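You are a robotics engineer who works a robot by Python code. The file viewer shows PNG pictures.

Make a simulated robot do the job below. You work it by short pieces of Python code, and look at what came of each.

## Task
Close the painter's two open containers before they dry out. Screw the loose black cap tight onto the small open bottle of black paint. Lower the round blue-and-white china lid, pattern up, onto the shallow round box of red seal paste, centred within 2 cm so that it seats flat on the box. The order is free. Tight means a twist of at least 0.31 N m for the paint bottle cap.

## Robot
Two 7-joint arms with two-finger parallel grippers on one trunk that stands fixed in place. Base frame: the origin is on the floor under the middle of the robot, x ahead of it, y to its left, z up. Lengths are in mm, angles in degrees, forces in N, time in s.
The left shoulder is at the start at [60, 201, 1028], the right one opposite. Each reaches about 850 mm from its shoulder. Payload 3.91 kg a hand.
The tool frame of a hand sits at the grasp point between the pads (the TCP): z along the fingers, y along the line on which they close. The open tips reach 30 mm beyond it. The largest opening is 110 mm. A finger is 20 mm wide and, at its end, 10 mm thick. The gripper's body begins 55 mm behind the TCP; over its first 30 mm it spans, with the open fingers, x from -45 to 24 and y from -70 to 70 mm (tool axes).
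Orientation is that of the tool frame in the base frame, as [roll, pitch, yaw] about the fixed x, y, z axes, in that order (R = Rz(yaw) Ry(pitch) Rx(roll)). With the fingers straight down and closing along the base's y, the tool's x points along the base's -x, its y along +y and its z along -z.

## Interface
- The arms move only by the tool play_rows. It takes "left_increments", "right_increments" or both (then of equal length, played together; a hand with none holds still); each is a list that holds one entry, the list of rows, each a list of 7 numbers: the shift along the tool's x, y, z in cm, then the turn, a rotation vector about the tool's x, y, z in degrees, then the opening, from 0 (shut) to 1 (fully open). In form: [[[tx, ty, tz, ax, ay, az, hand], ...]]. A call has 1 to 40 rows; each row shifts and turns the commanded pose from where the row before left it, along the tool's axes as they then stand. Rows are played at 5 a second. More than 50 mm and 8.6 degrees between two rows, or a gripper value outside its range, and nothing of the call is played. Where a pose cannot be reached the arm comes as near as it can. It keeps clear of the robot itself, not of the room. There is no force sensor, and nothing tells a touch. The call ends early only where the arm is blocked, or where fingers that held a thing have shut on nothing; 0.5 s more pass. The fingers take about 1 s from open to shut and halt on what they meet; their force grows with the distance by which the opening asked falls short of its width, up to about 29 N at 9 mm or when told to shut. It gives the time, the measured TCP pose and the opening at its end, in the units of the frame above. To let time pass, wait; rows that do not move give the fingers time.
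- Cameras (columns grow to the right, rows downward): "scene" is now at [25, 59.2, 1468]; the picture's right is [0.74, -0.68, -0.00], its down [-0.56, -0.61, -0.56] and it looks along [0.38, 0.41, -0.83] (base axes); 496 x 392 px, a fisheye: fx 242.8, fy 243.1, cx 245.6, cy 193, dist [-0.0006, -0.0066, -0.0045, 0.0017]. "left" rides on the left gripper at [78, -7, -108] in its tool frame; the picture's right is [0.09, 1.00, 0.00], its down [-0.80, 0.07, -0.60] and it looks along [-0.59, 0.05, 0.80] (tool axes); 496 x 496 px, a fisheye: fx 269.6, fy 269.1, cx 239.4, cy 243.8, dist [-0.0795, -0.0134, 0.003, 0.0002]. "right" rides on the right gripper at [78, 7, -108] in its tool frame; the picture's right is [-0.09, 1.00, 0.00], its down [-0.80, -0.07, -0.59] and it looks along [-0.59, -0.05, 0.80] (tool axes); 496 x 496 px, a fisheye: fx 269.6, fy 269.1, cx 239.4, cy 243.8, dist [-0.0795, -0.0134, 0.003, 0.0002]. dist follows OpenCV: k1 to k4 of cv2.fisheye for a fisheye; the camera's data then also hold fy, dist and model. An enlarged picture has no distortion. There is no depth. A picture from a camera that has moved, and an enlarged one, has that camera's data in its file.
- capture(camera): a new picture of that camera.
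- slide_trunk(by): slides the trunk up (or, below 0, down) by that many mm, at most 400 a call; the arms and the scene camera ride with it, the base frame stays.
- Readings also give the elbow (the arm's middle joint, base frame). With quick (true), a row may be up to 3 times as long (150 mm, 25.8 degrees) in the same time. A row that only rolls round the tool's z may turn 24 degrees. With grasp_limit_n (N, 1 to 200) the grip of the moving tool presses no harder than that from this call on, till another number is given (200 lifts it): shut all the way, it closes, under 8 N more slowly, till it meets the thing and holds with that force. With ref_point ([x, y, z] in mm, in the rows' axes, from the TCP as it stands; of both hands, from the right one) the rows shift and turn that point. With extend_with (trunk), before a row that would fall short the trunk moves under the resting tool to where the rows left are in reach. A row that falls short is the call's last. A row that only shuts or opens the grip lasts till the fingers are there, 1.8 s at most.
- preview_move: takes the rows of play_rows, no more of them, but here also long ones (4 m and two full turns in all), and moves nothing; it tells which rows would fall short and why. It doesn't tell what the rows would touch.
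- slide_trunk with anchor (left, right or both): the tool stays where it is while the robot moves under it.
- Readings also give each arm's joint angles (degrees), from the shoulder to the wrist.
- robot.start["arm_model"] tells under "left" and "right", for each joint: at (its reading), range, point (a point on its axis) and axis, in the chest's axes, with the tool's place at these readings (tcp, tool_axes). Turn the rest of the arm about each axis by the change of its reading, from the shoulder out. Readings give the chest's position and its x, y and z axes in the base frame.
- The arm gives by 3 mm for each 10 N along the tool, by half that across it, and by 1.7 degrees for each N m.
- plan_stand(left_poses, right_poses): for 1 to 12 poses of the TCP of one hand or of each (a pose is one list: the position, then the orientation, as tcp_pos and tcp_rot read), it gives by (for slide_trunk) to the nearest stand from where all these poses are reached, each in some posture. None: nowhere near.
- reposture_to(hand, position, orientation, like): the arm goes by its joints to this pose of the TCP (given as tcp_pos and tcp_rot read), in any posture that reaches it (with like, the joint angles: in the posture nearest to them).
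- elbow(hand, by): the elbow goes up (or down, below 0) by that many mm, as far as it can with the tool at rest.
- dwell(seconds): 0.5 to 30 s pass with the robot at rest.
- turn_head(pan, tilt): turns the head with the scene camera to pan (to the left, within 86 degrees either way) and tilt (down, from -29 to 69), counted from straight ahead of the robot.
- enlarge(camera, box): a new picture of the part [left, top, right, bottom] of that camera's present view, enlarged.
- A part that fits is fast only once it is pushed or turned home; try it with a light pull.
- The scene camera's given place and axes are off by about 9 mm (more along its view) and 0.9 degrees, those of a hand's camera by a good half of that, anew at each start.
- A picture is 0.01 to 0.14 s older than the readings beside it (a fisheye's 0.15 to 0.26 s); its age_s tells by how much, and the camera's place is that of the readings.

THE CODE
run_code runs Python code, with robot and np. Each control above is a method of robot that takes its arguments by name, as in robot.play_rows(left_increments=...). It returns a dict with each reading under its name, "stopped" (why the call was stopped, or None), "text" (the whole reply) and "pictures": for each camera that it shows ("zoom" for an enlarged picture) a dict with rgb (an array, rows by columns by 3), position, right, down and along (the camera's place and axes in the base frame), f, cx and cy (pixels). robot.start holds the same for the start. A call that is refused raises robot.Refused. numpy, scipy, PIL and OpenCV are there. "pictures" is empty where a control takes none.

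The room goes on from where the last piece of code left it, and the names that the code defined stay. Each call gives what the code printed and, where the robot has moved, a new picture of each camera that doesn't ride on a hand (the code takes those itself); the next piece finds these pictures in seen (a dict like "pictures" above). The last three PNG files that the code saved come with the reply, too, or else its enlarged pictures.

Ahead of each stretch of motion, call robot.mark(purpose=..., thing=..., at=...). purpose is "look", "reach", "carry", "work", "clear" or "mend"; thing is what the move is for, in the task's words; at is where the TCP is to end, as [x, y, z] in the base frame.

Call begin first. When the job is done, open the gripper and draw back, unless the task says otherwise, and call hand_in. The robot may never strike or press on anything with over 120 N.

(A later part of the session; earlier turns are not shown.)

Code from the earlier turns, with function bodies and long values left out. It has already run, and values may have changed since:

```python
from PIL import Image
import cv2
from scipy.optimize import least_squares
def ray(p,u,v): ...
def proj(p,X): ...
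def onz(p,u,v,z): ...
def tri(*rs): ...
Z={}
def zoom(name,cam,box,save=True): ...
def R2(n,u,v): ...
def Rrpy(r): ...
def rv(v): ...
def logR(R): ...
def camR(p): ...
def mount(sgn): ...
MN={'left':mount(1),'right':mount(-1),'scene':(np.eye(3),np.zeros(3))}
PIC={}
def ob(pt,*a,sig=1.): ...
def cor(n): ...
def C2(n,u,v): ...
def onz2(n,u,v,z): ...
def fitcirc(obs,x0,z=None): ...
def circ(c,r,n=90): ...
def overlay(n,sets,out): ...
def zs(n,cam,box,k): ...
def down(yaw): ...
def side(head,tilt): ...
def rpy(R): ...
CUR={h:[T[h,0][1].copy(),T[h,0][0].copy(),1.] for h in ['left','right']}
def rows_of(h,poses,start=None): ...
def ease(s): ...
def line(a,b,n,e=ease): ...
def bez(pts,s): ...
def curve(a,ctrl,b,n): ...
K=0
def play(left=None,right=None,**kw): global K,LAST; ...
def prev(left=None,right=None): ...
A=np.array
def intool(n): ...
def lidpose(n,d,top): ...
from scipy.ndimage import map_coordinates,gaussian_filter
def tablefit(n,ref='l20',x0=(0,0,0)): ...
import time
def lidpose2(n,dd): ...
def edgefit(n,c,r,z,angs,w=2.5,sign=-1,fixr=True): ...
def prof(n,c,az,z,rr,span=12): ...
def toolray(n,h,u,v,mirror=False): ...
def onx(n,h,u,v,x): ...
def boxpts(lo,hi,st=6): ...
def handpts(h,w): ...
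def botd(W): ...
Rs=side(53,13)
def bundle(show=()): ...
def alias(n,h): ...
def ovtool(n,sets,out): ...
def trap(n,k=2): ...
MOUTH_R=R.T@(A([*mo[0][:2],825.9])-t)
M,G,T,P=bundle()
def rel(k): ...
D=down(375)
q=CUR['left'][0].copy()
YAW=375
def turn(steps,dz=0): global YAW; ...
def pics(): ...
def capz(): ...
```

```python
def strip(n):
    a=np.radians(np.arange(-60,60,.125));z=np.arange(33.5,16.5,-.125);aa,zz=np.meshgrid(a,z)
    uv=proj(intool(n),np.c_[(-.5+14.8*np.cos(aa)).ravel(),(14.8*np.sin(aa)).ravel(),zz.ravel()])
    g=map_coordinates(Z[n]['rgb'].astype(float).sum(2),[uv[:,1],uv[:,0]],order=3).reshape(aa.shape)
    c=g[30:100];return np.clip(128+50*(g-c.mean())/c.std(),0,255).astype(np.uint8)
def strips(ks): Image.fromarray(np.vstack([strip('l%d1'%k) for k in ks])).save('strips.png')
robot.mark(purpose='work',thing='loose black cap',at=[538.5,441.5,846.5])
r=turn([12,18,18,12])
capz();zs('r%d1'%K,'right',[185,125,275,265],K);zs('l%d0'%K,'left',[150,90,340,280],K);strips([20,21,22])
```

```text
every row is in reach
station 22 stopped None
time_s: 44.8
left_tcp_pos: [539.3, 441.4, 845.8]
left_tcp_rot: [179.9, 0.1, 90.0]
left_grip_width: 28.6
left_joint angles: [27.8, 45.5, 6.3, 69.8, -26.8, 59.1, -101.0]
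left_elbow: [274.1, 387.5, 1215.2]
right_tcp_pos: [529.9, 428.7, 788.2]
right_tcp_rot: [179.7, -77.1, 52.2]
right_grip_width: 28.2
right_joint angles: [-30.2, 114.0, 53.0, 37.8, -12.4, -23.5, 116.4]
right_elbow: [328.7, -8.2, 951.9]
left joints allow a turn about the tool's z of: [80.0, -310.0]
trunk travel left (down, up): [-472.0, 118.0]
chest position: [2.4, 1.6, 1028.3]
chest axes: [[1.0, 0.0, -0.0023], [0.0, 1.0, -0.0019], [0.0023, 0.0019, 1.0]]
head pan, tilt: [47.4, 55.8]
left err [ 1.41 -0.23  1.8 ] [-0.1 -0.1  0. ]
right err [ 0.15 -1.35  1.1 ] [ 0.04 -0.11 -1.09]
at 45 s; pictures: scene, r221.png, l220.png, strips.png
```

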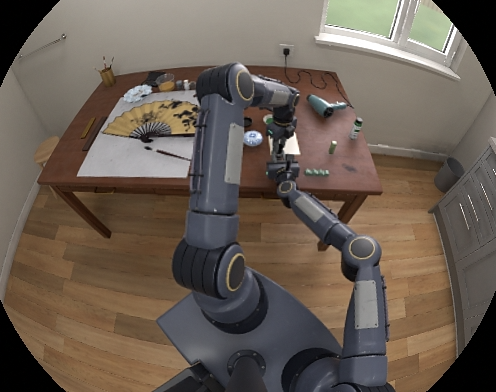

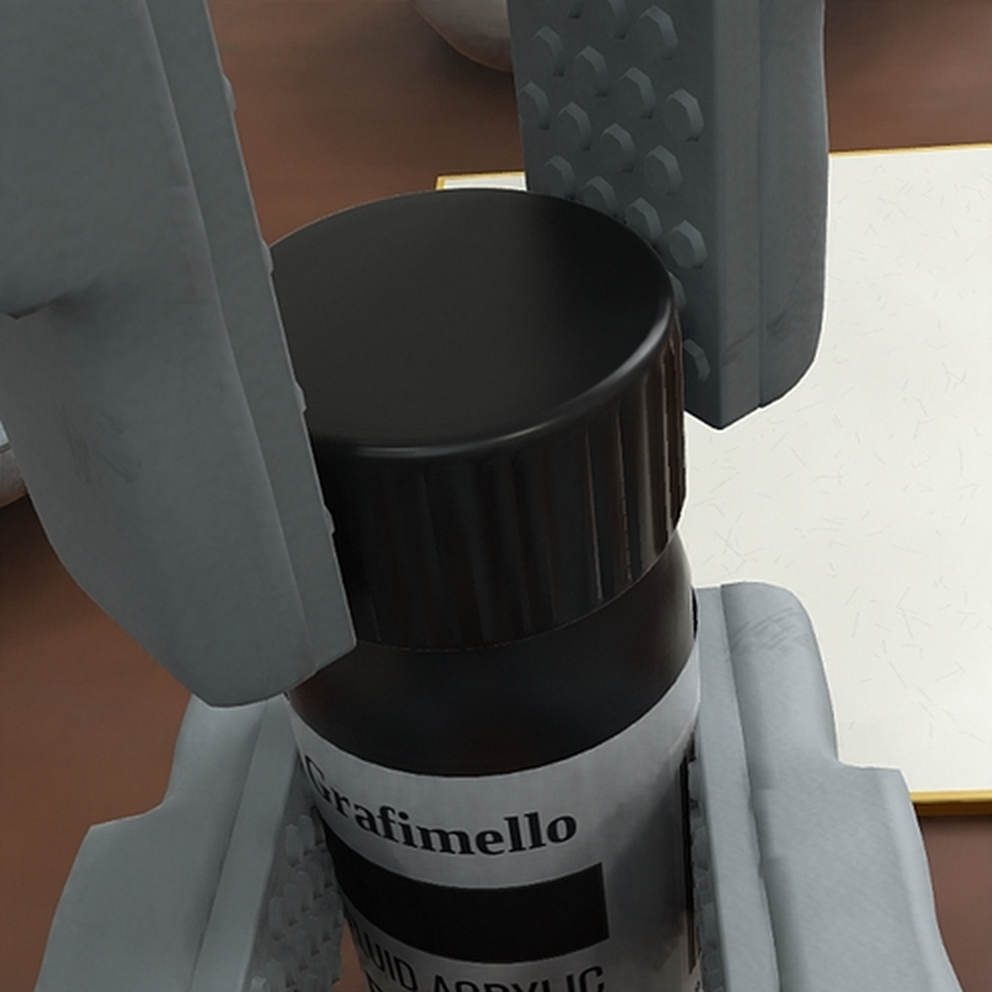

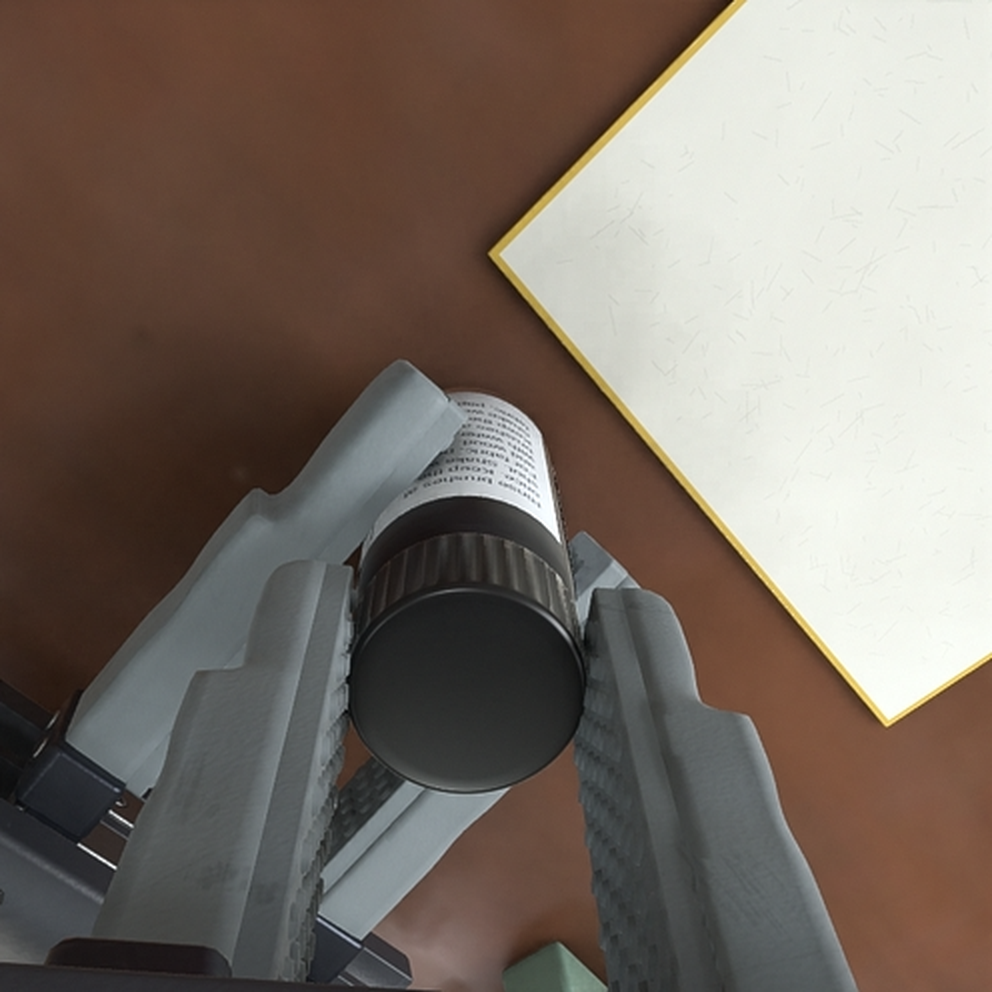

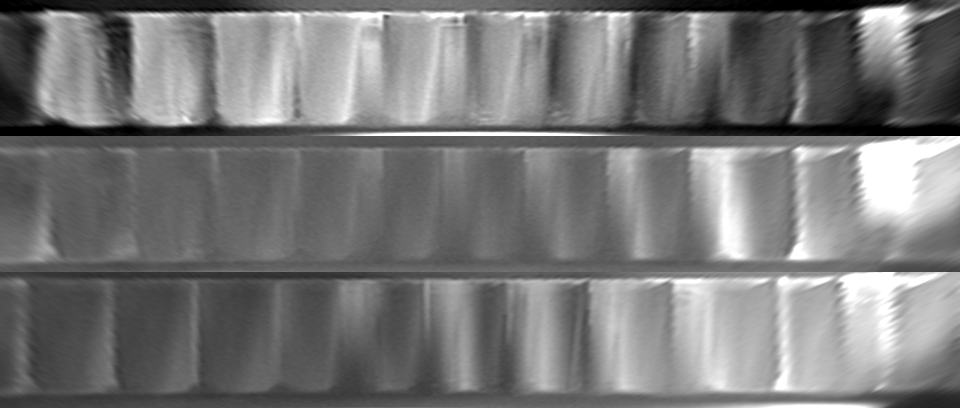

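```python
zs('r220','right',[130,40,350,280],K)
def relrot(n0,n1):
    g0,g1=[cv2.cvtColor(Z[n]['rgb'],cv2.COLOR_RGB2GRAY) for n in (n0,n1)]
    sift=cv2.SIFT_create(contrastThreshold=.015);(k0,e0),(k1,e1)=[sift.detectAndCompute(g,None) for g in (g0,g1)]
    ms=[a for a,b in cv2.BFMatcher().knnMatch(e0,e1,k=2) if a.distance<.65*b.distance]
    for m in ms:
        a,b=A(k0[m.queryIdx].pt),A(k1[m.trainIdx].pt)
        if np.linalg.norm(a-b)<12 and a[1]<370:
            da,db=[Rs@ray(intool(n),*p)[1] for n,p in ((n0,a),(n1,b))]
            print(np.round(a*2),round(np.degrees(np.arctan2(db[1],db[0])-np.arctan2(da[1],da[0])),2),end='; ')
    print()
relrot('r210','r220');print();relrot('r200','r220')
for n in ['r160','r170','r180','r190','r200','r210','r220']:
    p=Z[n];R=camR(p)@MN['right'][0].T;print(n,p['position']-R@MN['right'][1],logR(R@Rs.T))
def lab(n,u,v):
    o,d=ray(intool(n),(u+.5)/2-.5,(v+.5)/2-.5);o=Rs@(o-MOUTH_R);d=Rs@d
    t=min(np.roots([d[:2]@d[:2],2*o[:2]@d[:2],o[:2]@o[:2]-15.4**2]).real);X=o+t*d;return np.degrees(np.arctan2(X[1],X[0])),X[2]
print(lab('r211',634,847),lab('r221',603,863))
```

```text
[ 51. 708.] 0.6; [ 51. 708.] 0.6; [ 64. 638.] 0.59; [ 70. 651.] 0.57; [ 75. 666.] 0.53; [ 75. 666.] 0.53; [ 75. 605.] 0.67; [ 79. 437.] 0.79; [ 82. 656.] 0.54; [ 84. 672.] 0.54; [ 84. 544.] 0.67; [ 88. 625.] 0.58; [ 88. 625.] 0.58; [ 88. 608.] 0.59; [ 89. 616.] 0.58; [ 92. 665.] 0.53; [ 96. 660.] 0.54; [ 97. 471.] 0.78; [104. 681.] 0.52; [104. 681.] 0.52; [104. 681.] 0.52; [108. 587.] 0.56; [108. 654.] 0.53; [112. 547.] 0.69; [114. 678.] 0.52; [114. 678.] 0.52; [117. 668.] 0.54; [117. 668.] 0.54; [122. 603.] 0.59; [123. 682.] 0.52; [127. 613.] 0.54; [140. 704.] 0.58; [140. 704.] 0.58; [142. 665.] 0.51; [144. 680.] 0.52; [151. 653.] 0.51; [151. 690.] 0.51; [156.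 577.] 0.55; [158. 616.] 0.53; [164. 659.] 0.63; [176. 613.] 0.52; [189. 654.] 0.49; [194. 671.] 0.5; [194. 671.] 0.5; [660. 476.] 0.65; [666. 433.] 0.69; [668. 422.] 0.68; [668. 411.] 0.68; [672. 428.] 0.68; [672. 428.] 0.68; [673. 417.] 0.7; [673. 417.] 0.7; [682. 446.] 0.61; [683.  78.] 0.72; [684. 428.] 0.69; [686. 335.] 0.19; [691. 432.] 0.7; [691. 381.] 0.71; [691. 381.] 0.71; [692. 410.] 0.68; [698. 280.] 0.68; [699. 416.] 0.7; [700. 221.] 0.67; [721. 392.] 0.64; [723. 364.] 0.68; [732. 295.] 0.67; [735. 222.] 0.67; [736. 252.] 0.7; [738. 210.] 0.66; [740.  94.] 0.82; [741. 197.] 0.66; [742. 489.] 0.74; [750. 276.] 0.69; [764. 422.] 0.69; [790. 476.] 0.78; [790. 476.] 0.78; [791. 254.] 0.89; [791. 254.] 0.89; [793. 430.] 0.75; [796. 240.] 0.86; [806. 243.] 0.83; [807. 233.] 0.88; [861. 296.] 0.79; [875. 463.] 0.28; [877. 615.] 0.7; [877. 615.] 0.7; [879. 701.] 1.02; [890. 651.] 0.65; [896. 274.] 0.59; [898. 506.] 0.84; [901. 271.] 0.8; [911. 666.] 0.63; [911. 256.] 0.82; [916. 249.] 0.85; [918. 266.] 0.82; [931. 285.] 0.92; [932. 256.] 0.75; [932. 256.] 0.75; [933. 356.] 0.71; [937. 560.] 0.66; [959. 241.] 0.88; 

[ 19. 708.] 0.79; [ 28. 703.] 0.89; [ 53. 686.] 0.83; [ 53. 704.] 0.89; [ 67. 637.] 0.77; [ 70. 661.] 0.81; [ 73. 650.] 0.76; [ 76. 607.] 0.69; [ 82. 436.] 0.95; [ 84. 655.] 0.73; [ 84. 655.] 0.73; [ 86. 474.] 0.79; [ 86. 462.] 0.89; [ 87. 544.] 0.85; [ 87. 671.] 0.75; [ 88. 633.] 0.76; [ 88. 633.] 0.76; [ 90. 624.] 0.76; [ 90. 624.] 0.76; [ 92. 615.] 0.79; [ 92. 615.] 0.79; [ 99. 659.] 0.75; [100. 471.] 0.93; [107. 680.] 0.73; [107. 680.] 0.73; [107. 680.] 0.73; [110. 653.] 0.74; [115. 547.] 0.86; [117. 678.] 0.73; [120. 667.] 0.74; [120. 667.] 0.74; [125. 681.] 0.72; [130. 612.] 0.74; [144. 574.] 0.9; [145. 665.] 0.71; [148. 679.] 0.75; [153. 652.] 0.72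; [154. 689.] 0.73; [157. 581.] 0.74; [159. 576.] 0.75; [159. 576.] 0.75; [160. 615.] 0.74; [179. 612.] 0.73; [192. 654.] 0.71; [197. 670.] 0.73; [197. 670.] 0.73; [382. 256.] 0.95; [686. 428.] 0.86; [693. 433.] 0.85; [695. 410.] 0.85; [707. 410.] 0.87; [718. 350.] 0.83; [728. 725.] 1.69; [735. 296.] 0.85; [738. 222.] 0.83; [738. 253.] 0.85; [738. 253.] 0.85; [741. 210.] 0.83; [743. 489.] 0.85; [743.  93.] 0.99; [744. 197.] 0.81; [750. 131.] 0.88; [753. 276.] 0.85; [774. 593.] 0.93; [775. 589.] 1.0; [790. 476.] 0.79; [790. 476.] 0.79; [793. 255.] 0.98; [793. 255.] 0.98; [795. 431.] 0.92; [798. 240.] 0.95; [808. 244.] 0.95; [809. 234.] 1.01; [863. 296.] 0.89; [877. 465.] 0.42; [879. 615.] 0.83; [879. 615.] 0.83; [881. 701.] 1.17; [890. 338.] 1.19; [892. 651.] 0.8; [903. 271.] 0.91; [904. 682.] 0.81; [913. 257.] 0.94; [915. 211.] 0.92; [918. 249.] 0.94; [920. 267.] 0.93; [922. 545.] 0.93; [930. 287.] 0.91; [932. 287.] 1.0; [944. 524.] 0.83; 
r160 [530.18 427.34 788.1 ] [-0.12 -0.07 -0.1 ]
r170 [529.13 427.93 788.29] [ 0.07 -0.12 -0.15]
r180 [529.14 427.95 788.41] [ 0.08 -0.13 -0.15]
r190 [529.68 428.22 788.1 ] [ 0.07 -0.14 -0.17]
r200 [529.05 428.29 787.8 ] [ 0.1  -0.07 -0.16]
r210 [529.58 428.19 787.87] [ 0.03 -0.02 -0.25]
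r220 [529.49 427.81 786.59] [ 0.17 -0.08 -1.34]
(np.float64(-87.16086762881734), np.float64(-35.53500897878026)) (np.float64(-97.7138330720704), np.float64(-35.227451230424286))
at 45 s; pictures: r220.png
```

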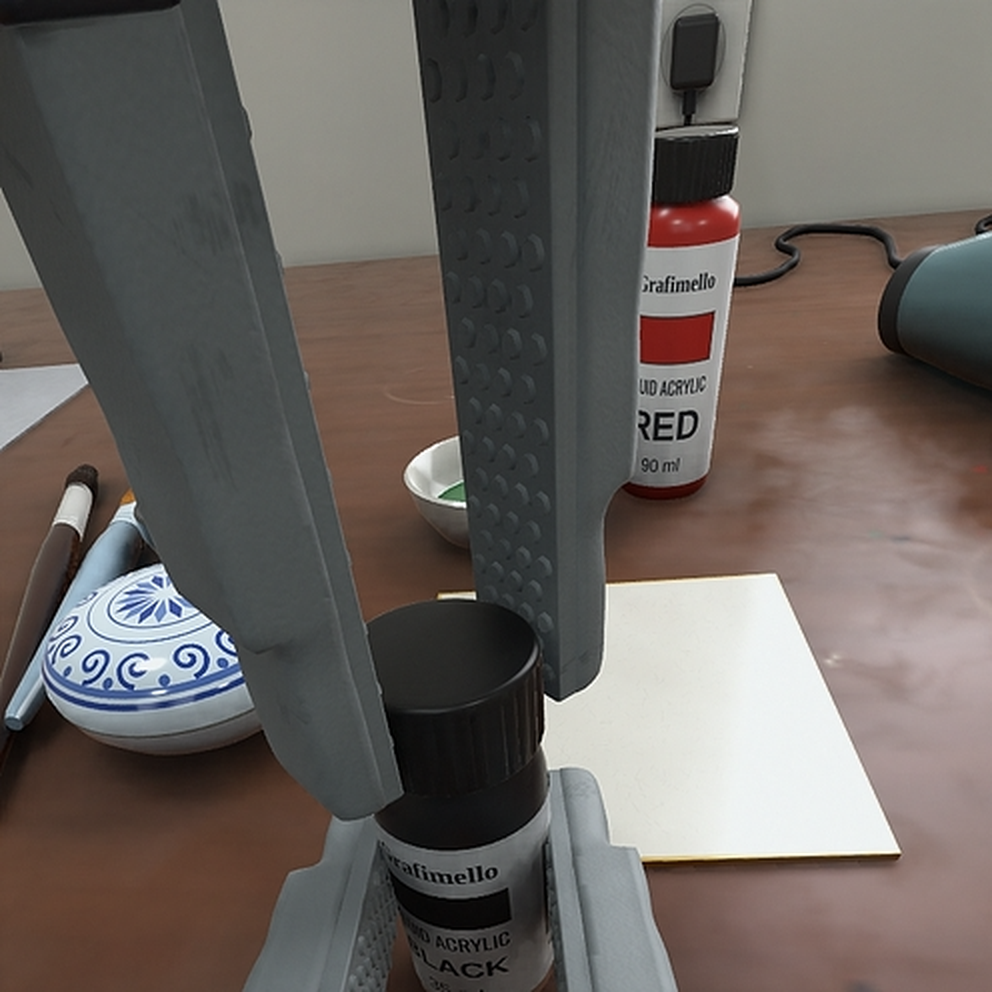

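```python
zs('s220','scene',[250,105,320,185],K)
for n,y in [('l160',375),('l180',375),('l190',375),('l200',375),('l210',150),('l220',90)]:
    p=Z[n];R=camR(p)@MN['left'][0].T;print(n,p['position']-R@MN['left'][1],logR(R@down(y).T))
for n,y,a,b in [('l210',150,(661,402),(434,909)),('l220',90,(488,254),(888,727))]:
    X=[]
    for u,v in (a,b):
        o,d=ray(intool(n),(u+.5)/2-.5,(v+.5)/2-.5);o=down(y)@o;d=down(y)@d;X.append(o+d*(-94.7-o[2])/d[2])
    e=X[1]-X[0];f=P['c2']-P['c1'];print(n,'yaw err',np.degrees(np.arctan2(f[1],f[0])-np.arctan2(e[1],e[0])),np.linalg.norm(e),np.linalg.norm(f))
for n,pts in [('r201',[(190,305),(450,144),(300,182),(380,402)]),('r221',[(475,188),(678,305),(400,452),(330,215),(600,208)])]:
    def f(z):
        o_=[]
        for u,v in pts:
            o,d=ray(intool(n),(u+.5)/2-.5,(v+.5)/2-.5);o=Rs@(o-MOUTH_R);d=Rs@d;o_.append(np.linalg.norm((o+d*(z[0]-o[2])/d[2])[:2])-14.3)
        return o_
    print(n,'cap top over mouth',least_squares(f,[3]).x)
```

```text
l160 [538.72 440.69 870.16] [-0.07 -0.05 -0.23]
l180 [537.21 441.43 859.37] [-0.11  0.02 -0.17]
l190 [539.29 440.53 852.31] [-0.15  0.03 -0.14]
l200 [537.86 440.15 850.25] [ 0.02 -0.11 -0.16]
l210 [540.06 439.32 847.64] [ 0.09  0.25 -0.05]
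l220 [540.34 440.34 846.72] [-0.09 -0.03  0.05]
l210 yaw err 3.2122831011007924 121.9824570049067 120.82940265657953
l220 yaw err 0.3511100131533845 121.28632754153898 120.82940265657953
r201 cap top over mouth [6.17]
r221 cap top over mouth [3.09]
at 45 s; pictures: s220.png
```

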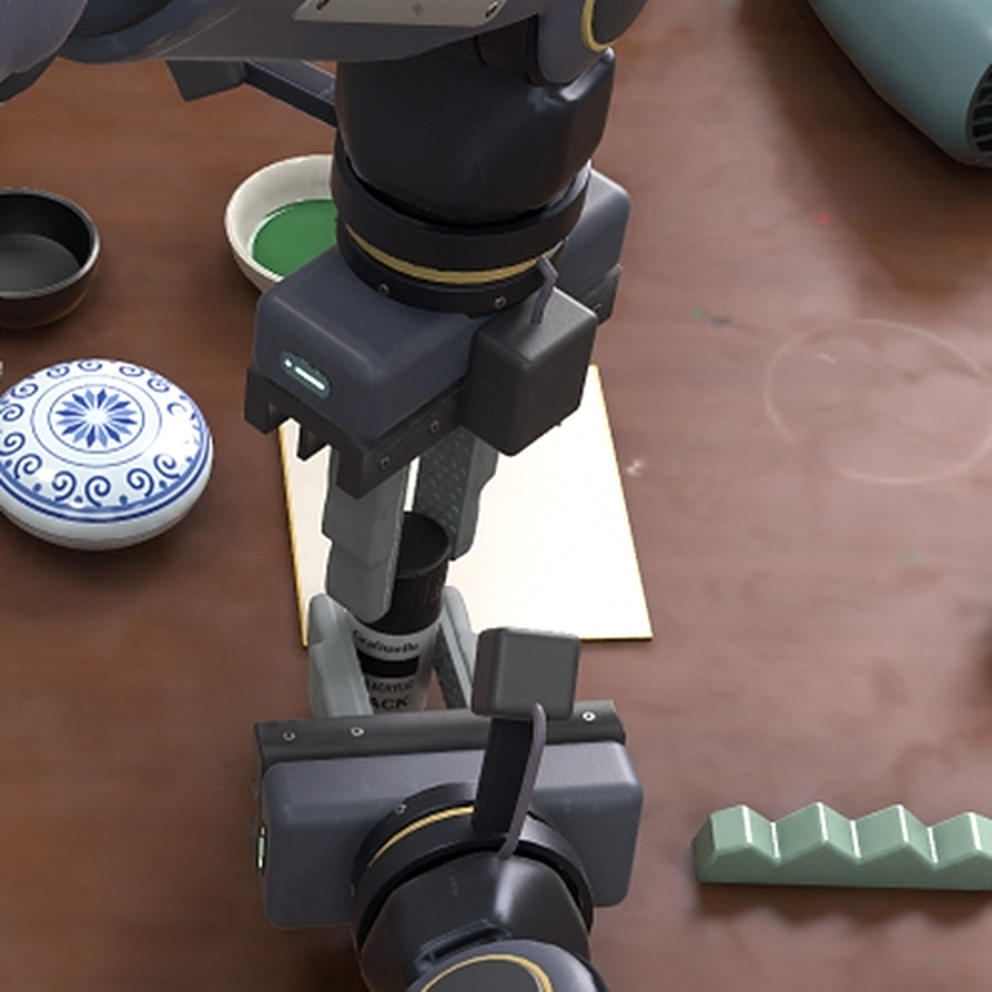

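```python
robot.mark(purpose='clear',thing='loose black cap',at=[539,441.5,846])
r=play(left=[[CUR['left'][0].copy(),down(YAW),.45]])
time.sleep(.6)
pics()
for n,h,R0 in [('l%d0'%K,'left',down(YAW)),('r%d0'%K,'right',Rs)]:
    p=Z[n];R=camR(p)@MN[h][0].T;print(n,p['position']-R@MN[h][1],logR(R@R0.T))
```

```text
station 23 stopped None
time_s: 45.5
left_tcp_pos: [539.8, 441.5, 845.5]
left_tcp_rot: [-180.0, 0.1, 90.0]
left_grip_width: 49.7
left_joint angles: [27.8, 45.6, 6.3, 69.6, -26.7, 59.3, -101.0]
left_elbow: [276.5, 387.6, 1211.7]
right_tcp_pos: [529.1, 428.6, 788.5]
right_tcp_rot: [179.8, -77.1, 53.0]
right_grip_width: 28.2
right_joint angles: [-29.7, 113.9, 53.2, 38.0, -13.7, -22.3, 117.0]
right_elbow: [331.0, -11.8, 952.1]
left joints allow a turn about the tool's z of: [80.0, -310.0]
trunk travel left (down, up): [-472.0, 118.0]
chest position: [2.6, 1.7, 1028.3]
chest axes: [[1.0, 0.0, -0.0024], [0.0, 1.0, -0.002], [0.0024, 0.002, 1.0]]
head pan, tilt: [47.4, 55.8]
left err [ 1.91 -0.13  1.5 ] [-0.1  0.   0. ]
right err [-0.65 -1.45  1.4 ] [ 0.05 -0.1  -0.19]
l230 [540.33 440.35 846.61] [-0.08 -0.   -0.  ]
r230 [529.49 427.13 787.98] [ 0.13 -0.13 -0.04]
at 46 s; pictures: scene, r230.png, r231.png, l230.png
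```

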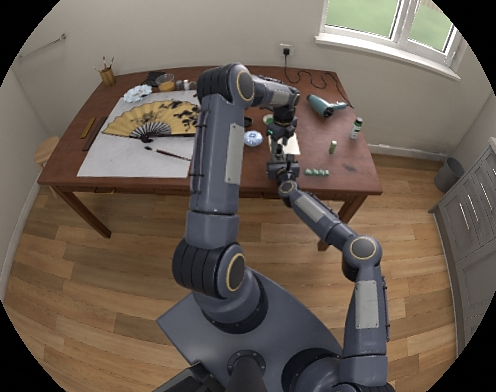

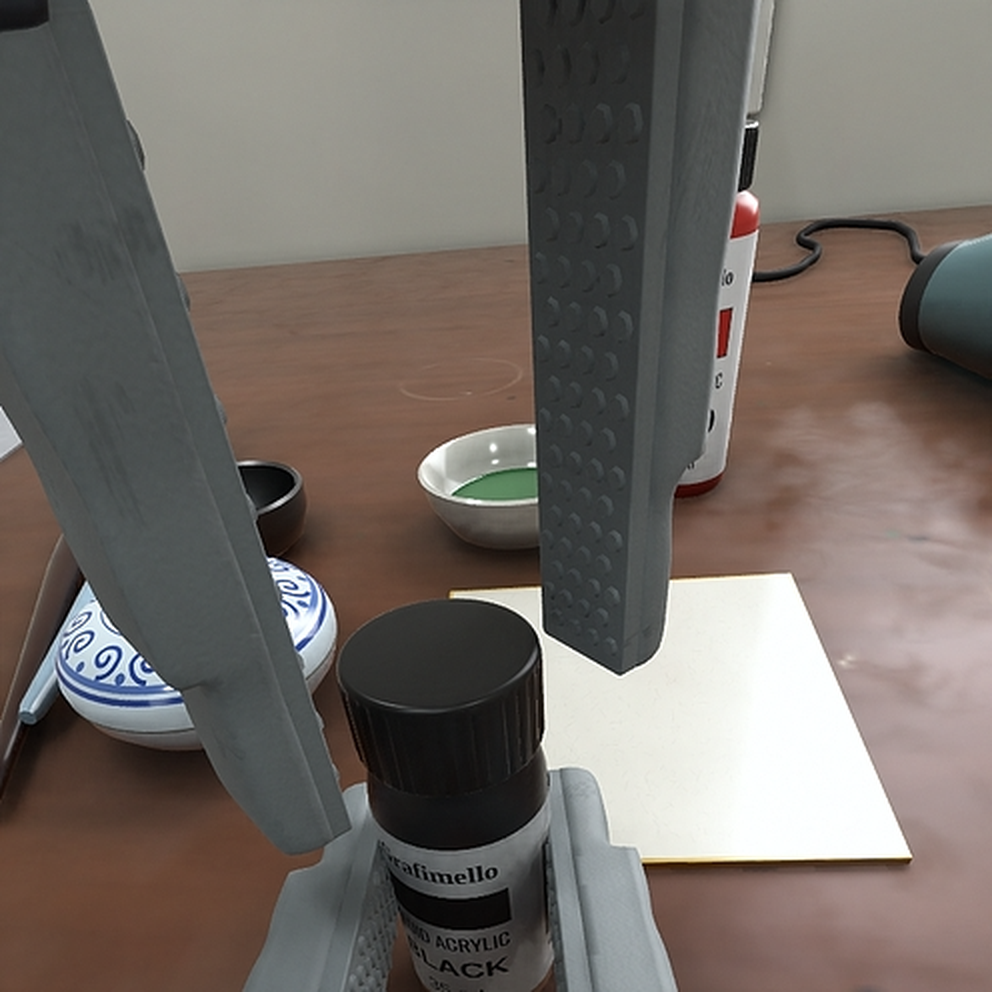

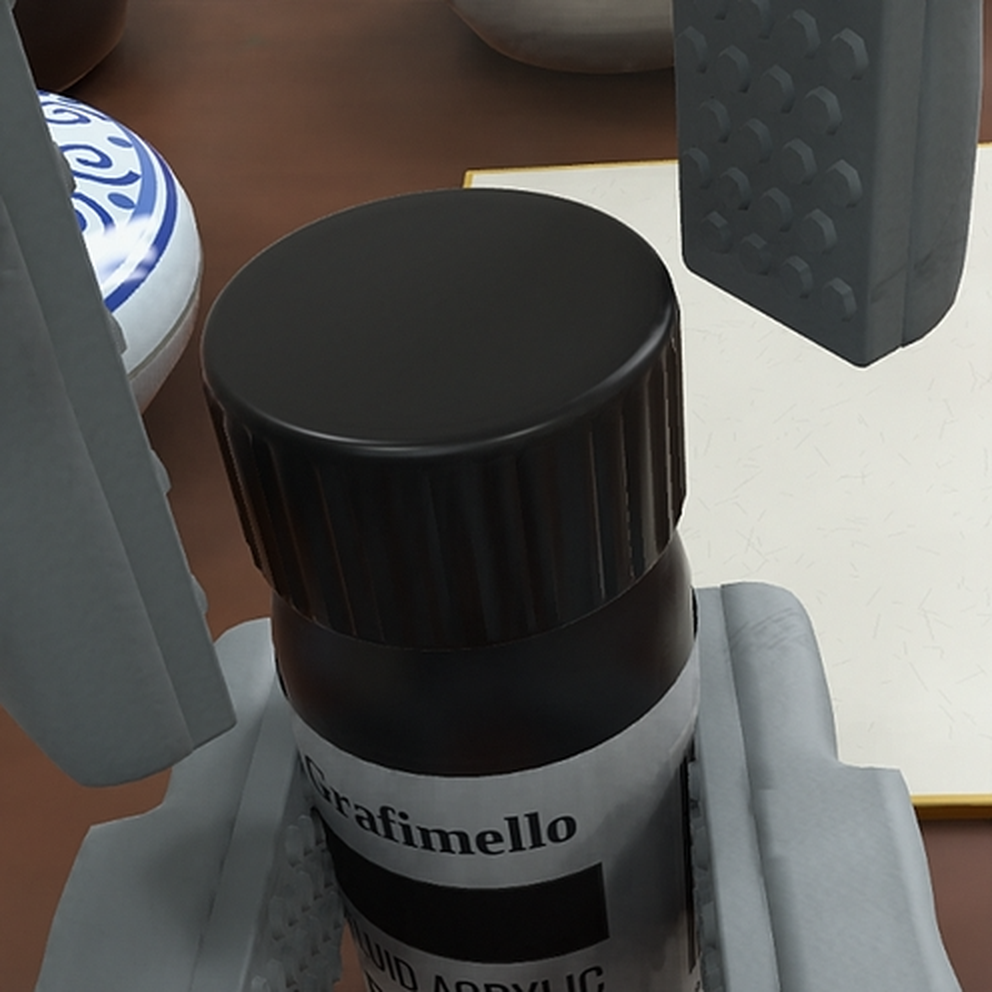

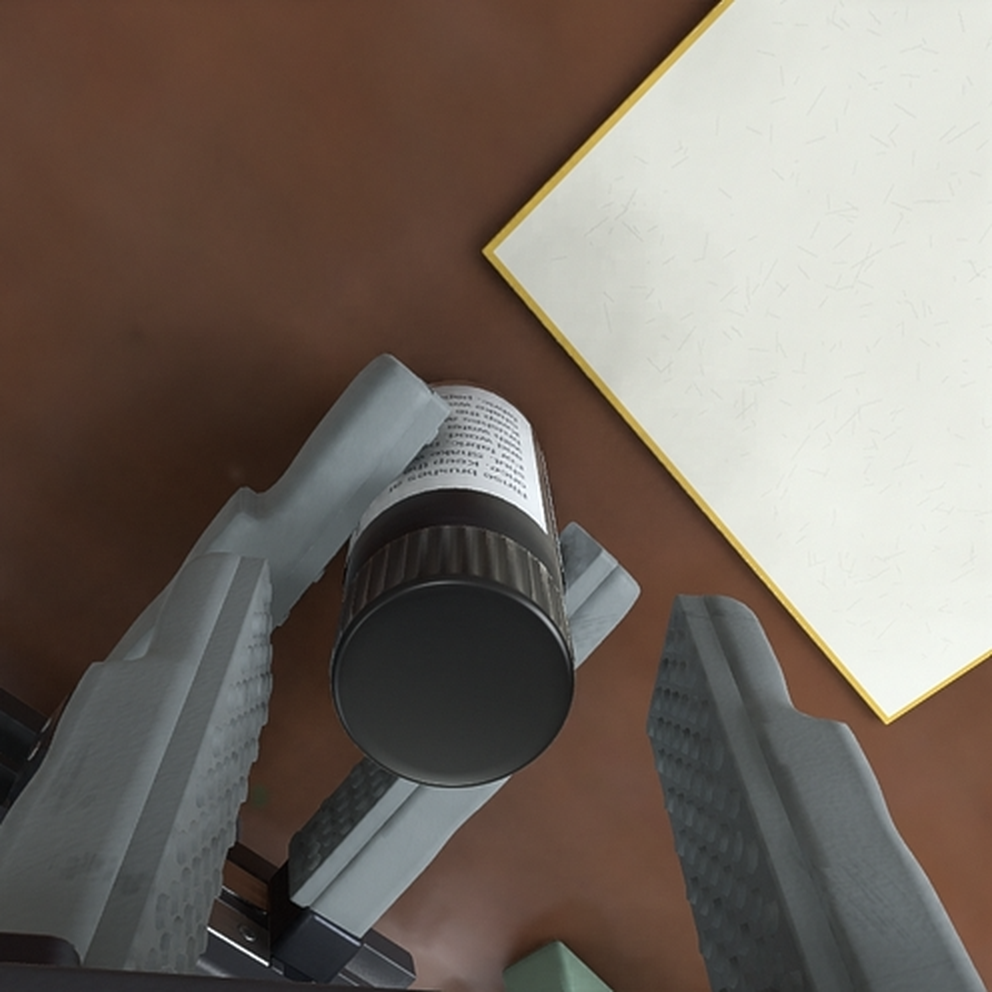

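```python
endR=CUR['right'][0]-130*Rs[:,2]+A([0,0,15.])
robot.mark(purpose='clear',thing='small bottle of black paint',at=[float(v) for v in endR])
r=play(right=[[CUR['right'][0].copy(),Rs,.55]])
assert r['right_grip_width']>50
PL=curve(CUR['left'],[CUR['left'][0]+A([0,0,90.])],[CUR['left'][0]+A([-15,15,130.]),down(YAW),.8],9)
PR=line(CUR['right'],[endR,Rs,.8],9)
pv=prev(PL,PR);assert 'every row' in pv['text']
r=play(PL,PR)
time.sleep(.6)
zs('rE','right',[150,90,330,270],K);zs('sE','scene',[180,80,380,200],K);zs('lE','left',[90,60,390,300],K)
```

```text
station 24 stopped None
time_s: 46.3
left_tcp_pos: [539.7, 441.6, 845.6]
left_tcp_rot: [-180.0, 0.1, 89.9]
left_grip_width: 49.7
left_joint angles: [27.8, 45.6, 6.3, 69.6, -26.7, 59.2, -101.1]
left_elbow: [272.1, 386.9, 1213.2]
right_tcp_pos: [529.0, 428.4, 788.8]
right_tcp_rot: [179.8, -77.0, 53.0]
right_grip_width: 59.9
right_joint angles: [-29.7, 113.8, 53.1, 38.1, -13.4, -22.4, 116.7]
right_elbow: [330.1, -9.2, 954.7]
right joints allow a turn about the tool's z of: [70.0, -250.0]
trunk travel left (down, up): [-472.0, 118.0]
chest position: [2.6, 1.7, 1028.3]
chest axes: [[1.0, 0.0, -0.0024], [0.0, 1.0, -0.002], [0.0024, 0.002, 1.0]]
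head pan, tilt: [47.4, 55.8]
left err [ 1.81 -0.03  1.6 ] [-0.1  0.  -0.1]
right err [-0.75 -1.65  1.7 ] [-0.03 -0.04 -0.19]
every row is in reach
station 25 stopped None
time_s: 48.5
left_tcp_pos: [522.8, 457.5, 973.0]
left_tcp_rot: [179.9, 0.3, 90.0]
left_grip_width: 86.8
left_joint angles: [26.7, 34.4, 8.2, 65.0, -24.0, 75.0, -105.2]
left_elbow: [231.1, 377.7, 1261.6]
right_tcp_pos: [452.7, 329.1, 832.1]
right_tcp_rot: [179.7, -76.9, 52.9]
right_grip_width: 87.9
right_joint angles: [-12.6, 99.3, 47.4, 84.7, -6.5, -47.0, 109.7]
right_elbow: [383.5, -114.1, 1001.4]
left joints allow a turn about the tool's z of: [70.0, -320.0]
right joints allow a turn about the tool's z of: [90.0, -230.0]
trunk travel left (down, up): [-472.0, 118.0]
chest position: [2.4, 1.3, 1028.8]
chest axes: [[1.0, 0.0, -0.0023], [0.0, 1.0, -0.0015], [0.0023, 0.0015, 1.0]]
head pan, tilt: [47.4, 55.8]
left err [-0.09  0.87 -1.  ] [-0.3 -0.1  0. ]
right err [-0.82  0.21  0.76] [-0.12  0.01 -0.39]
at 49 s; pictures: scene, rE.png, sE.png, lE.png
```

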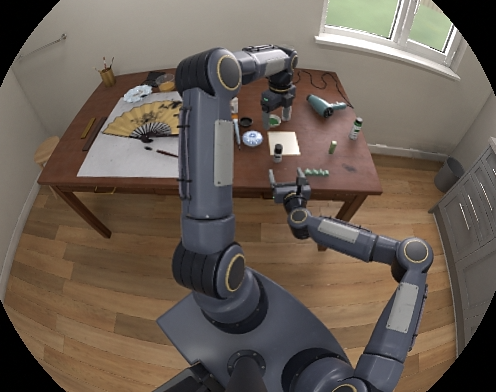

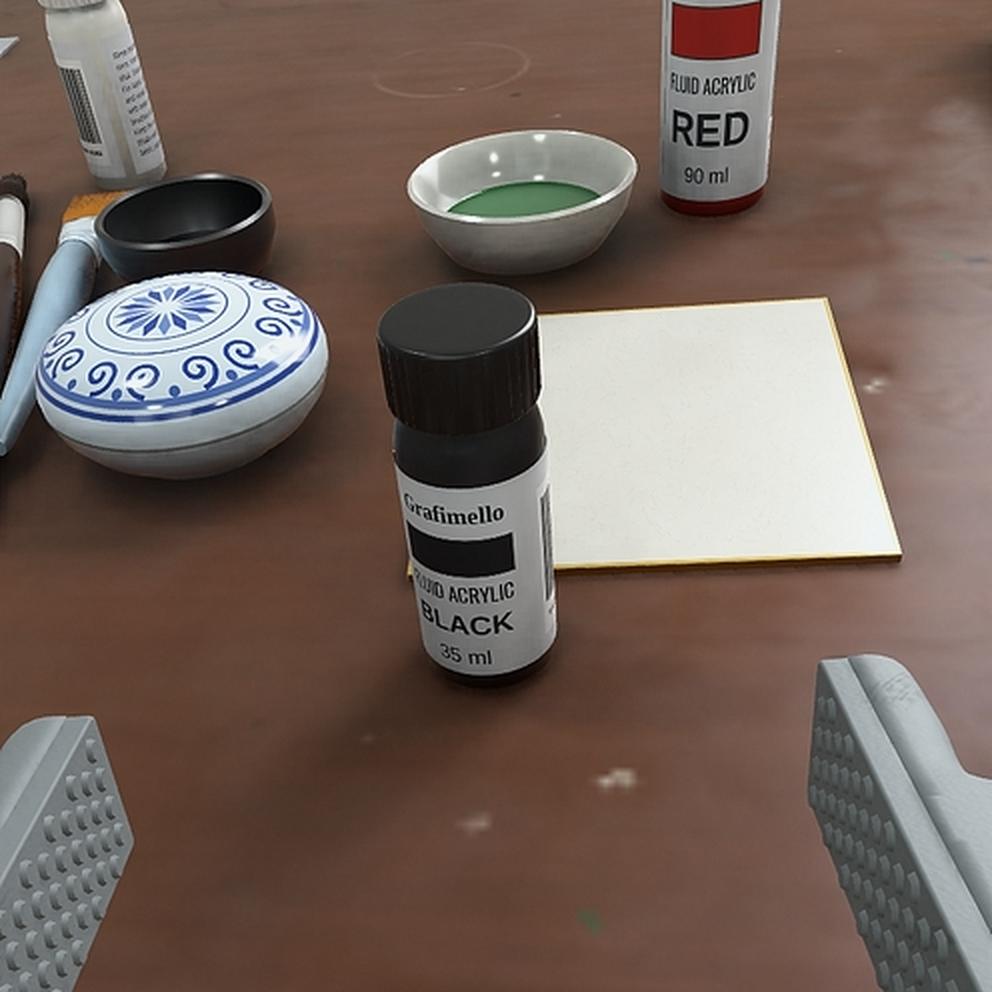

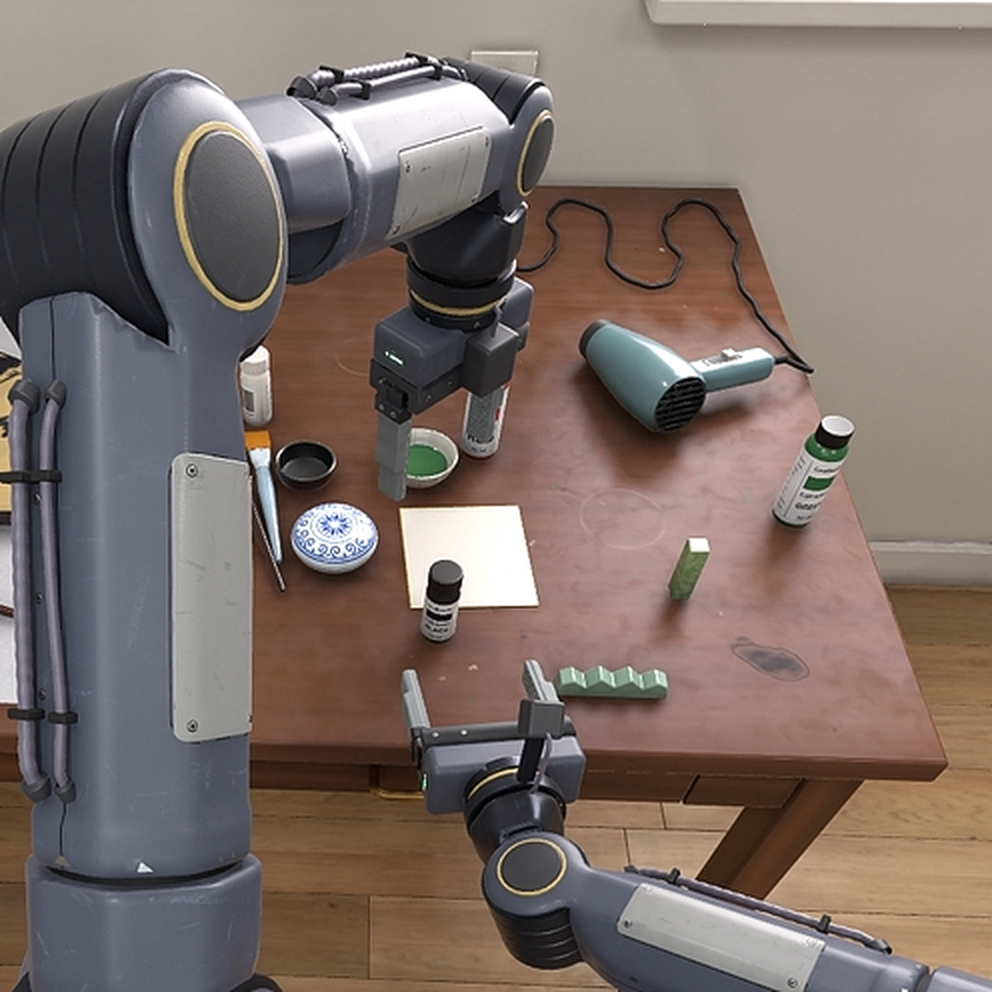

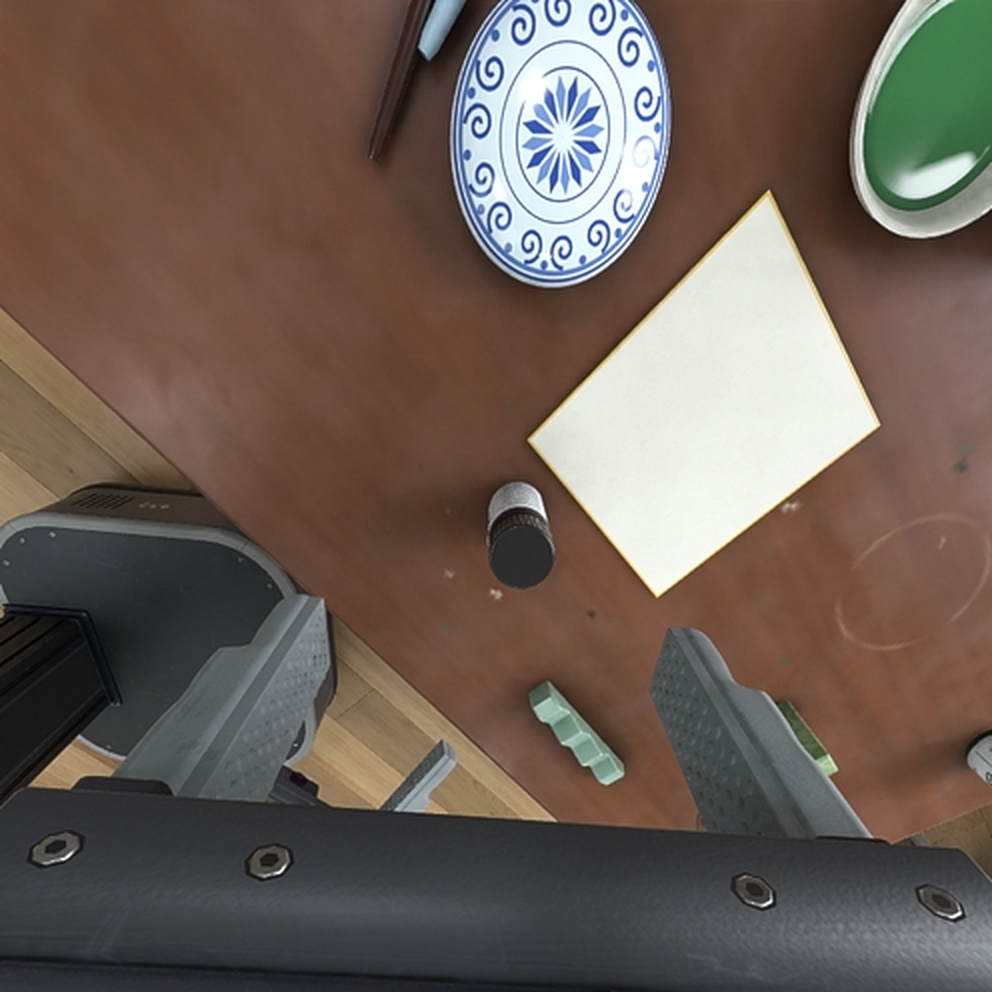

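Request:
hand_in()

```text
Handed in.
```

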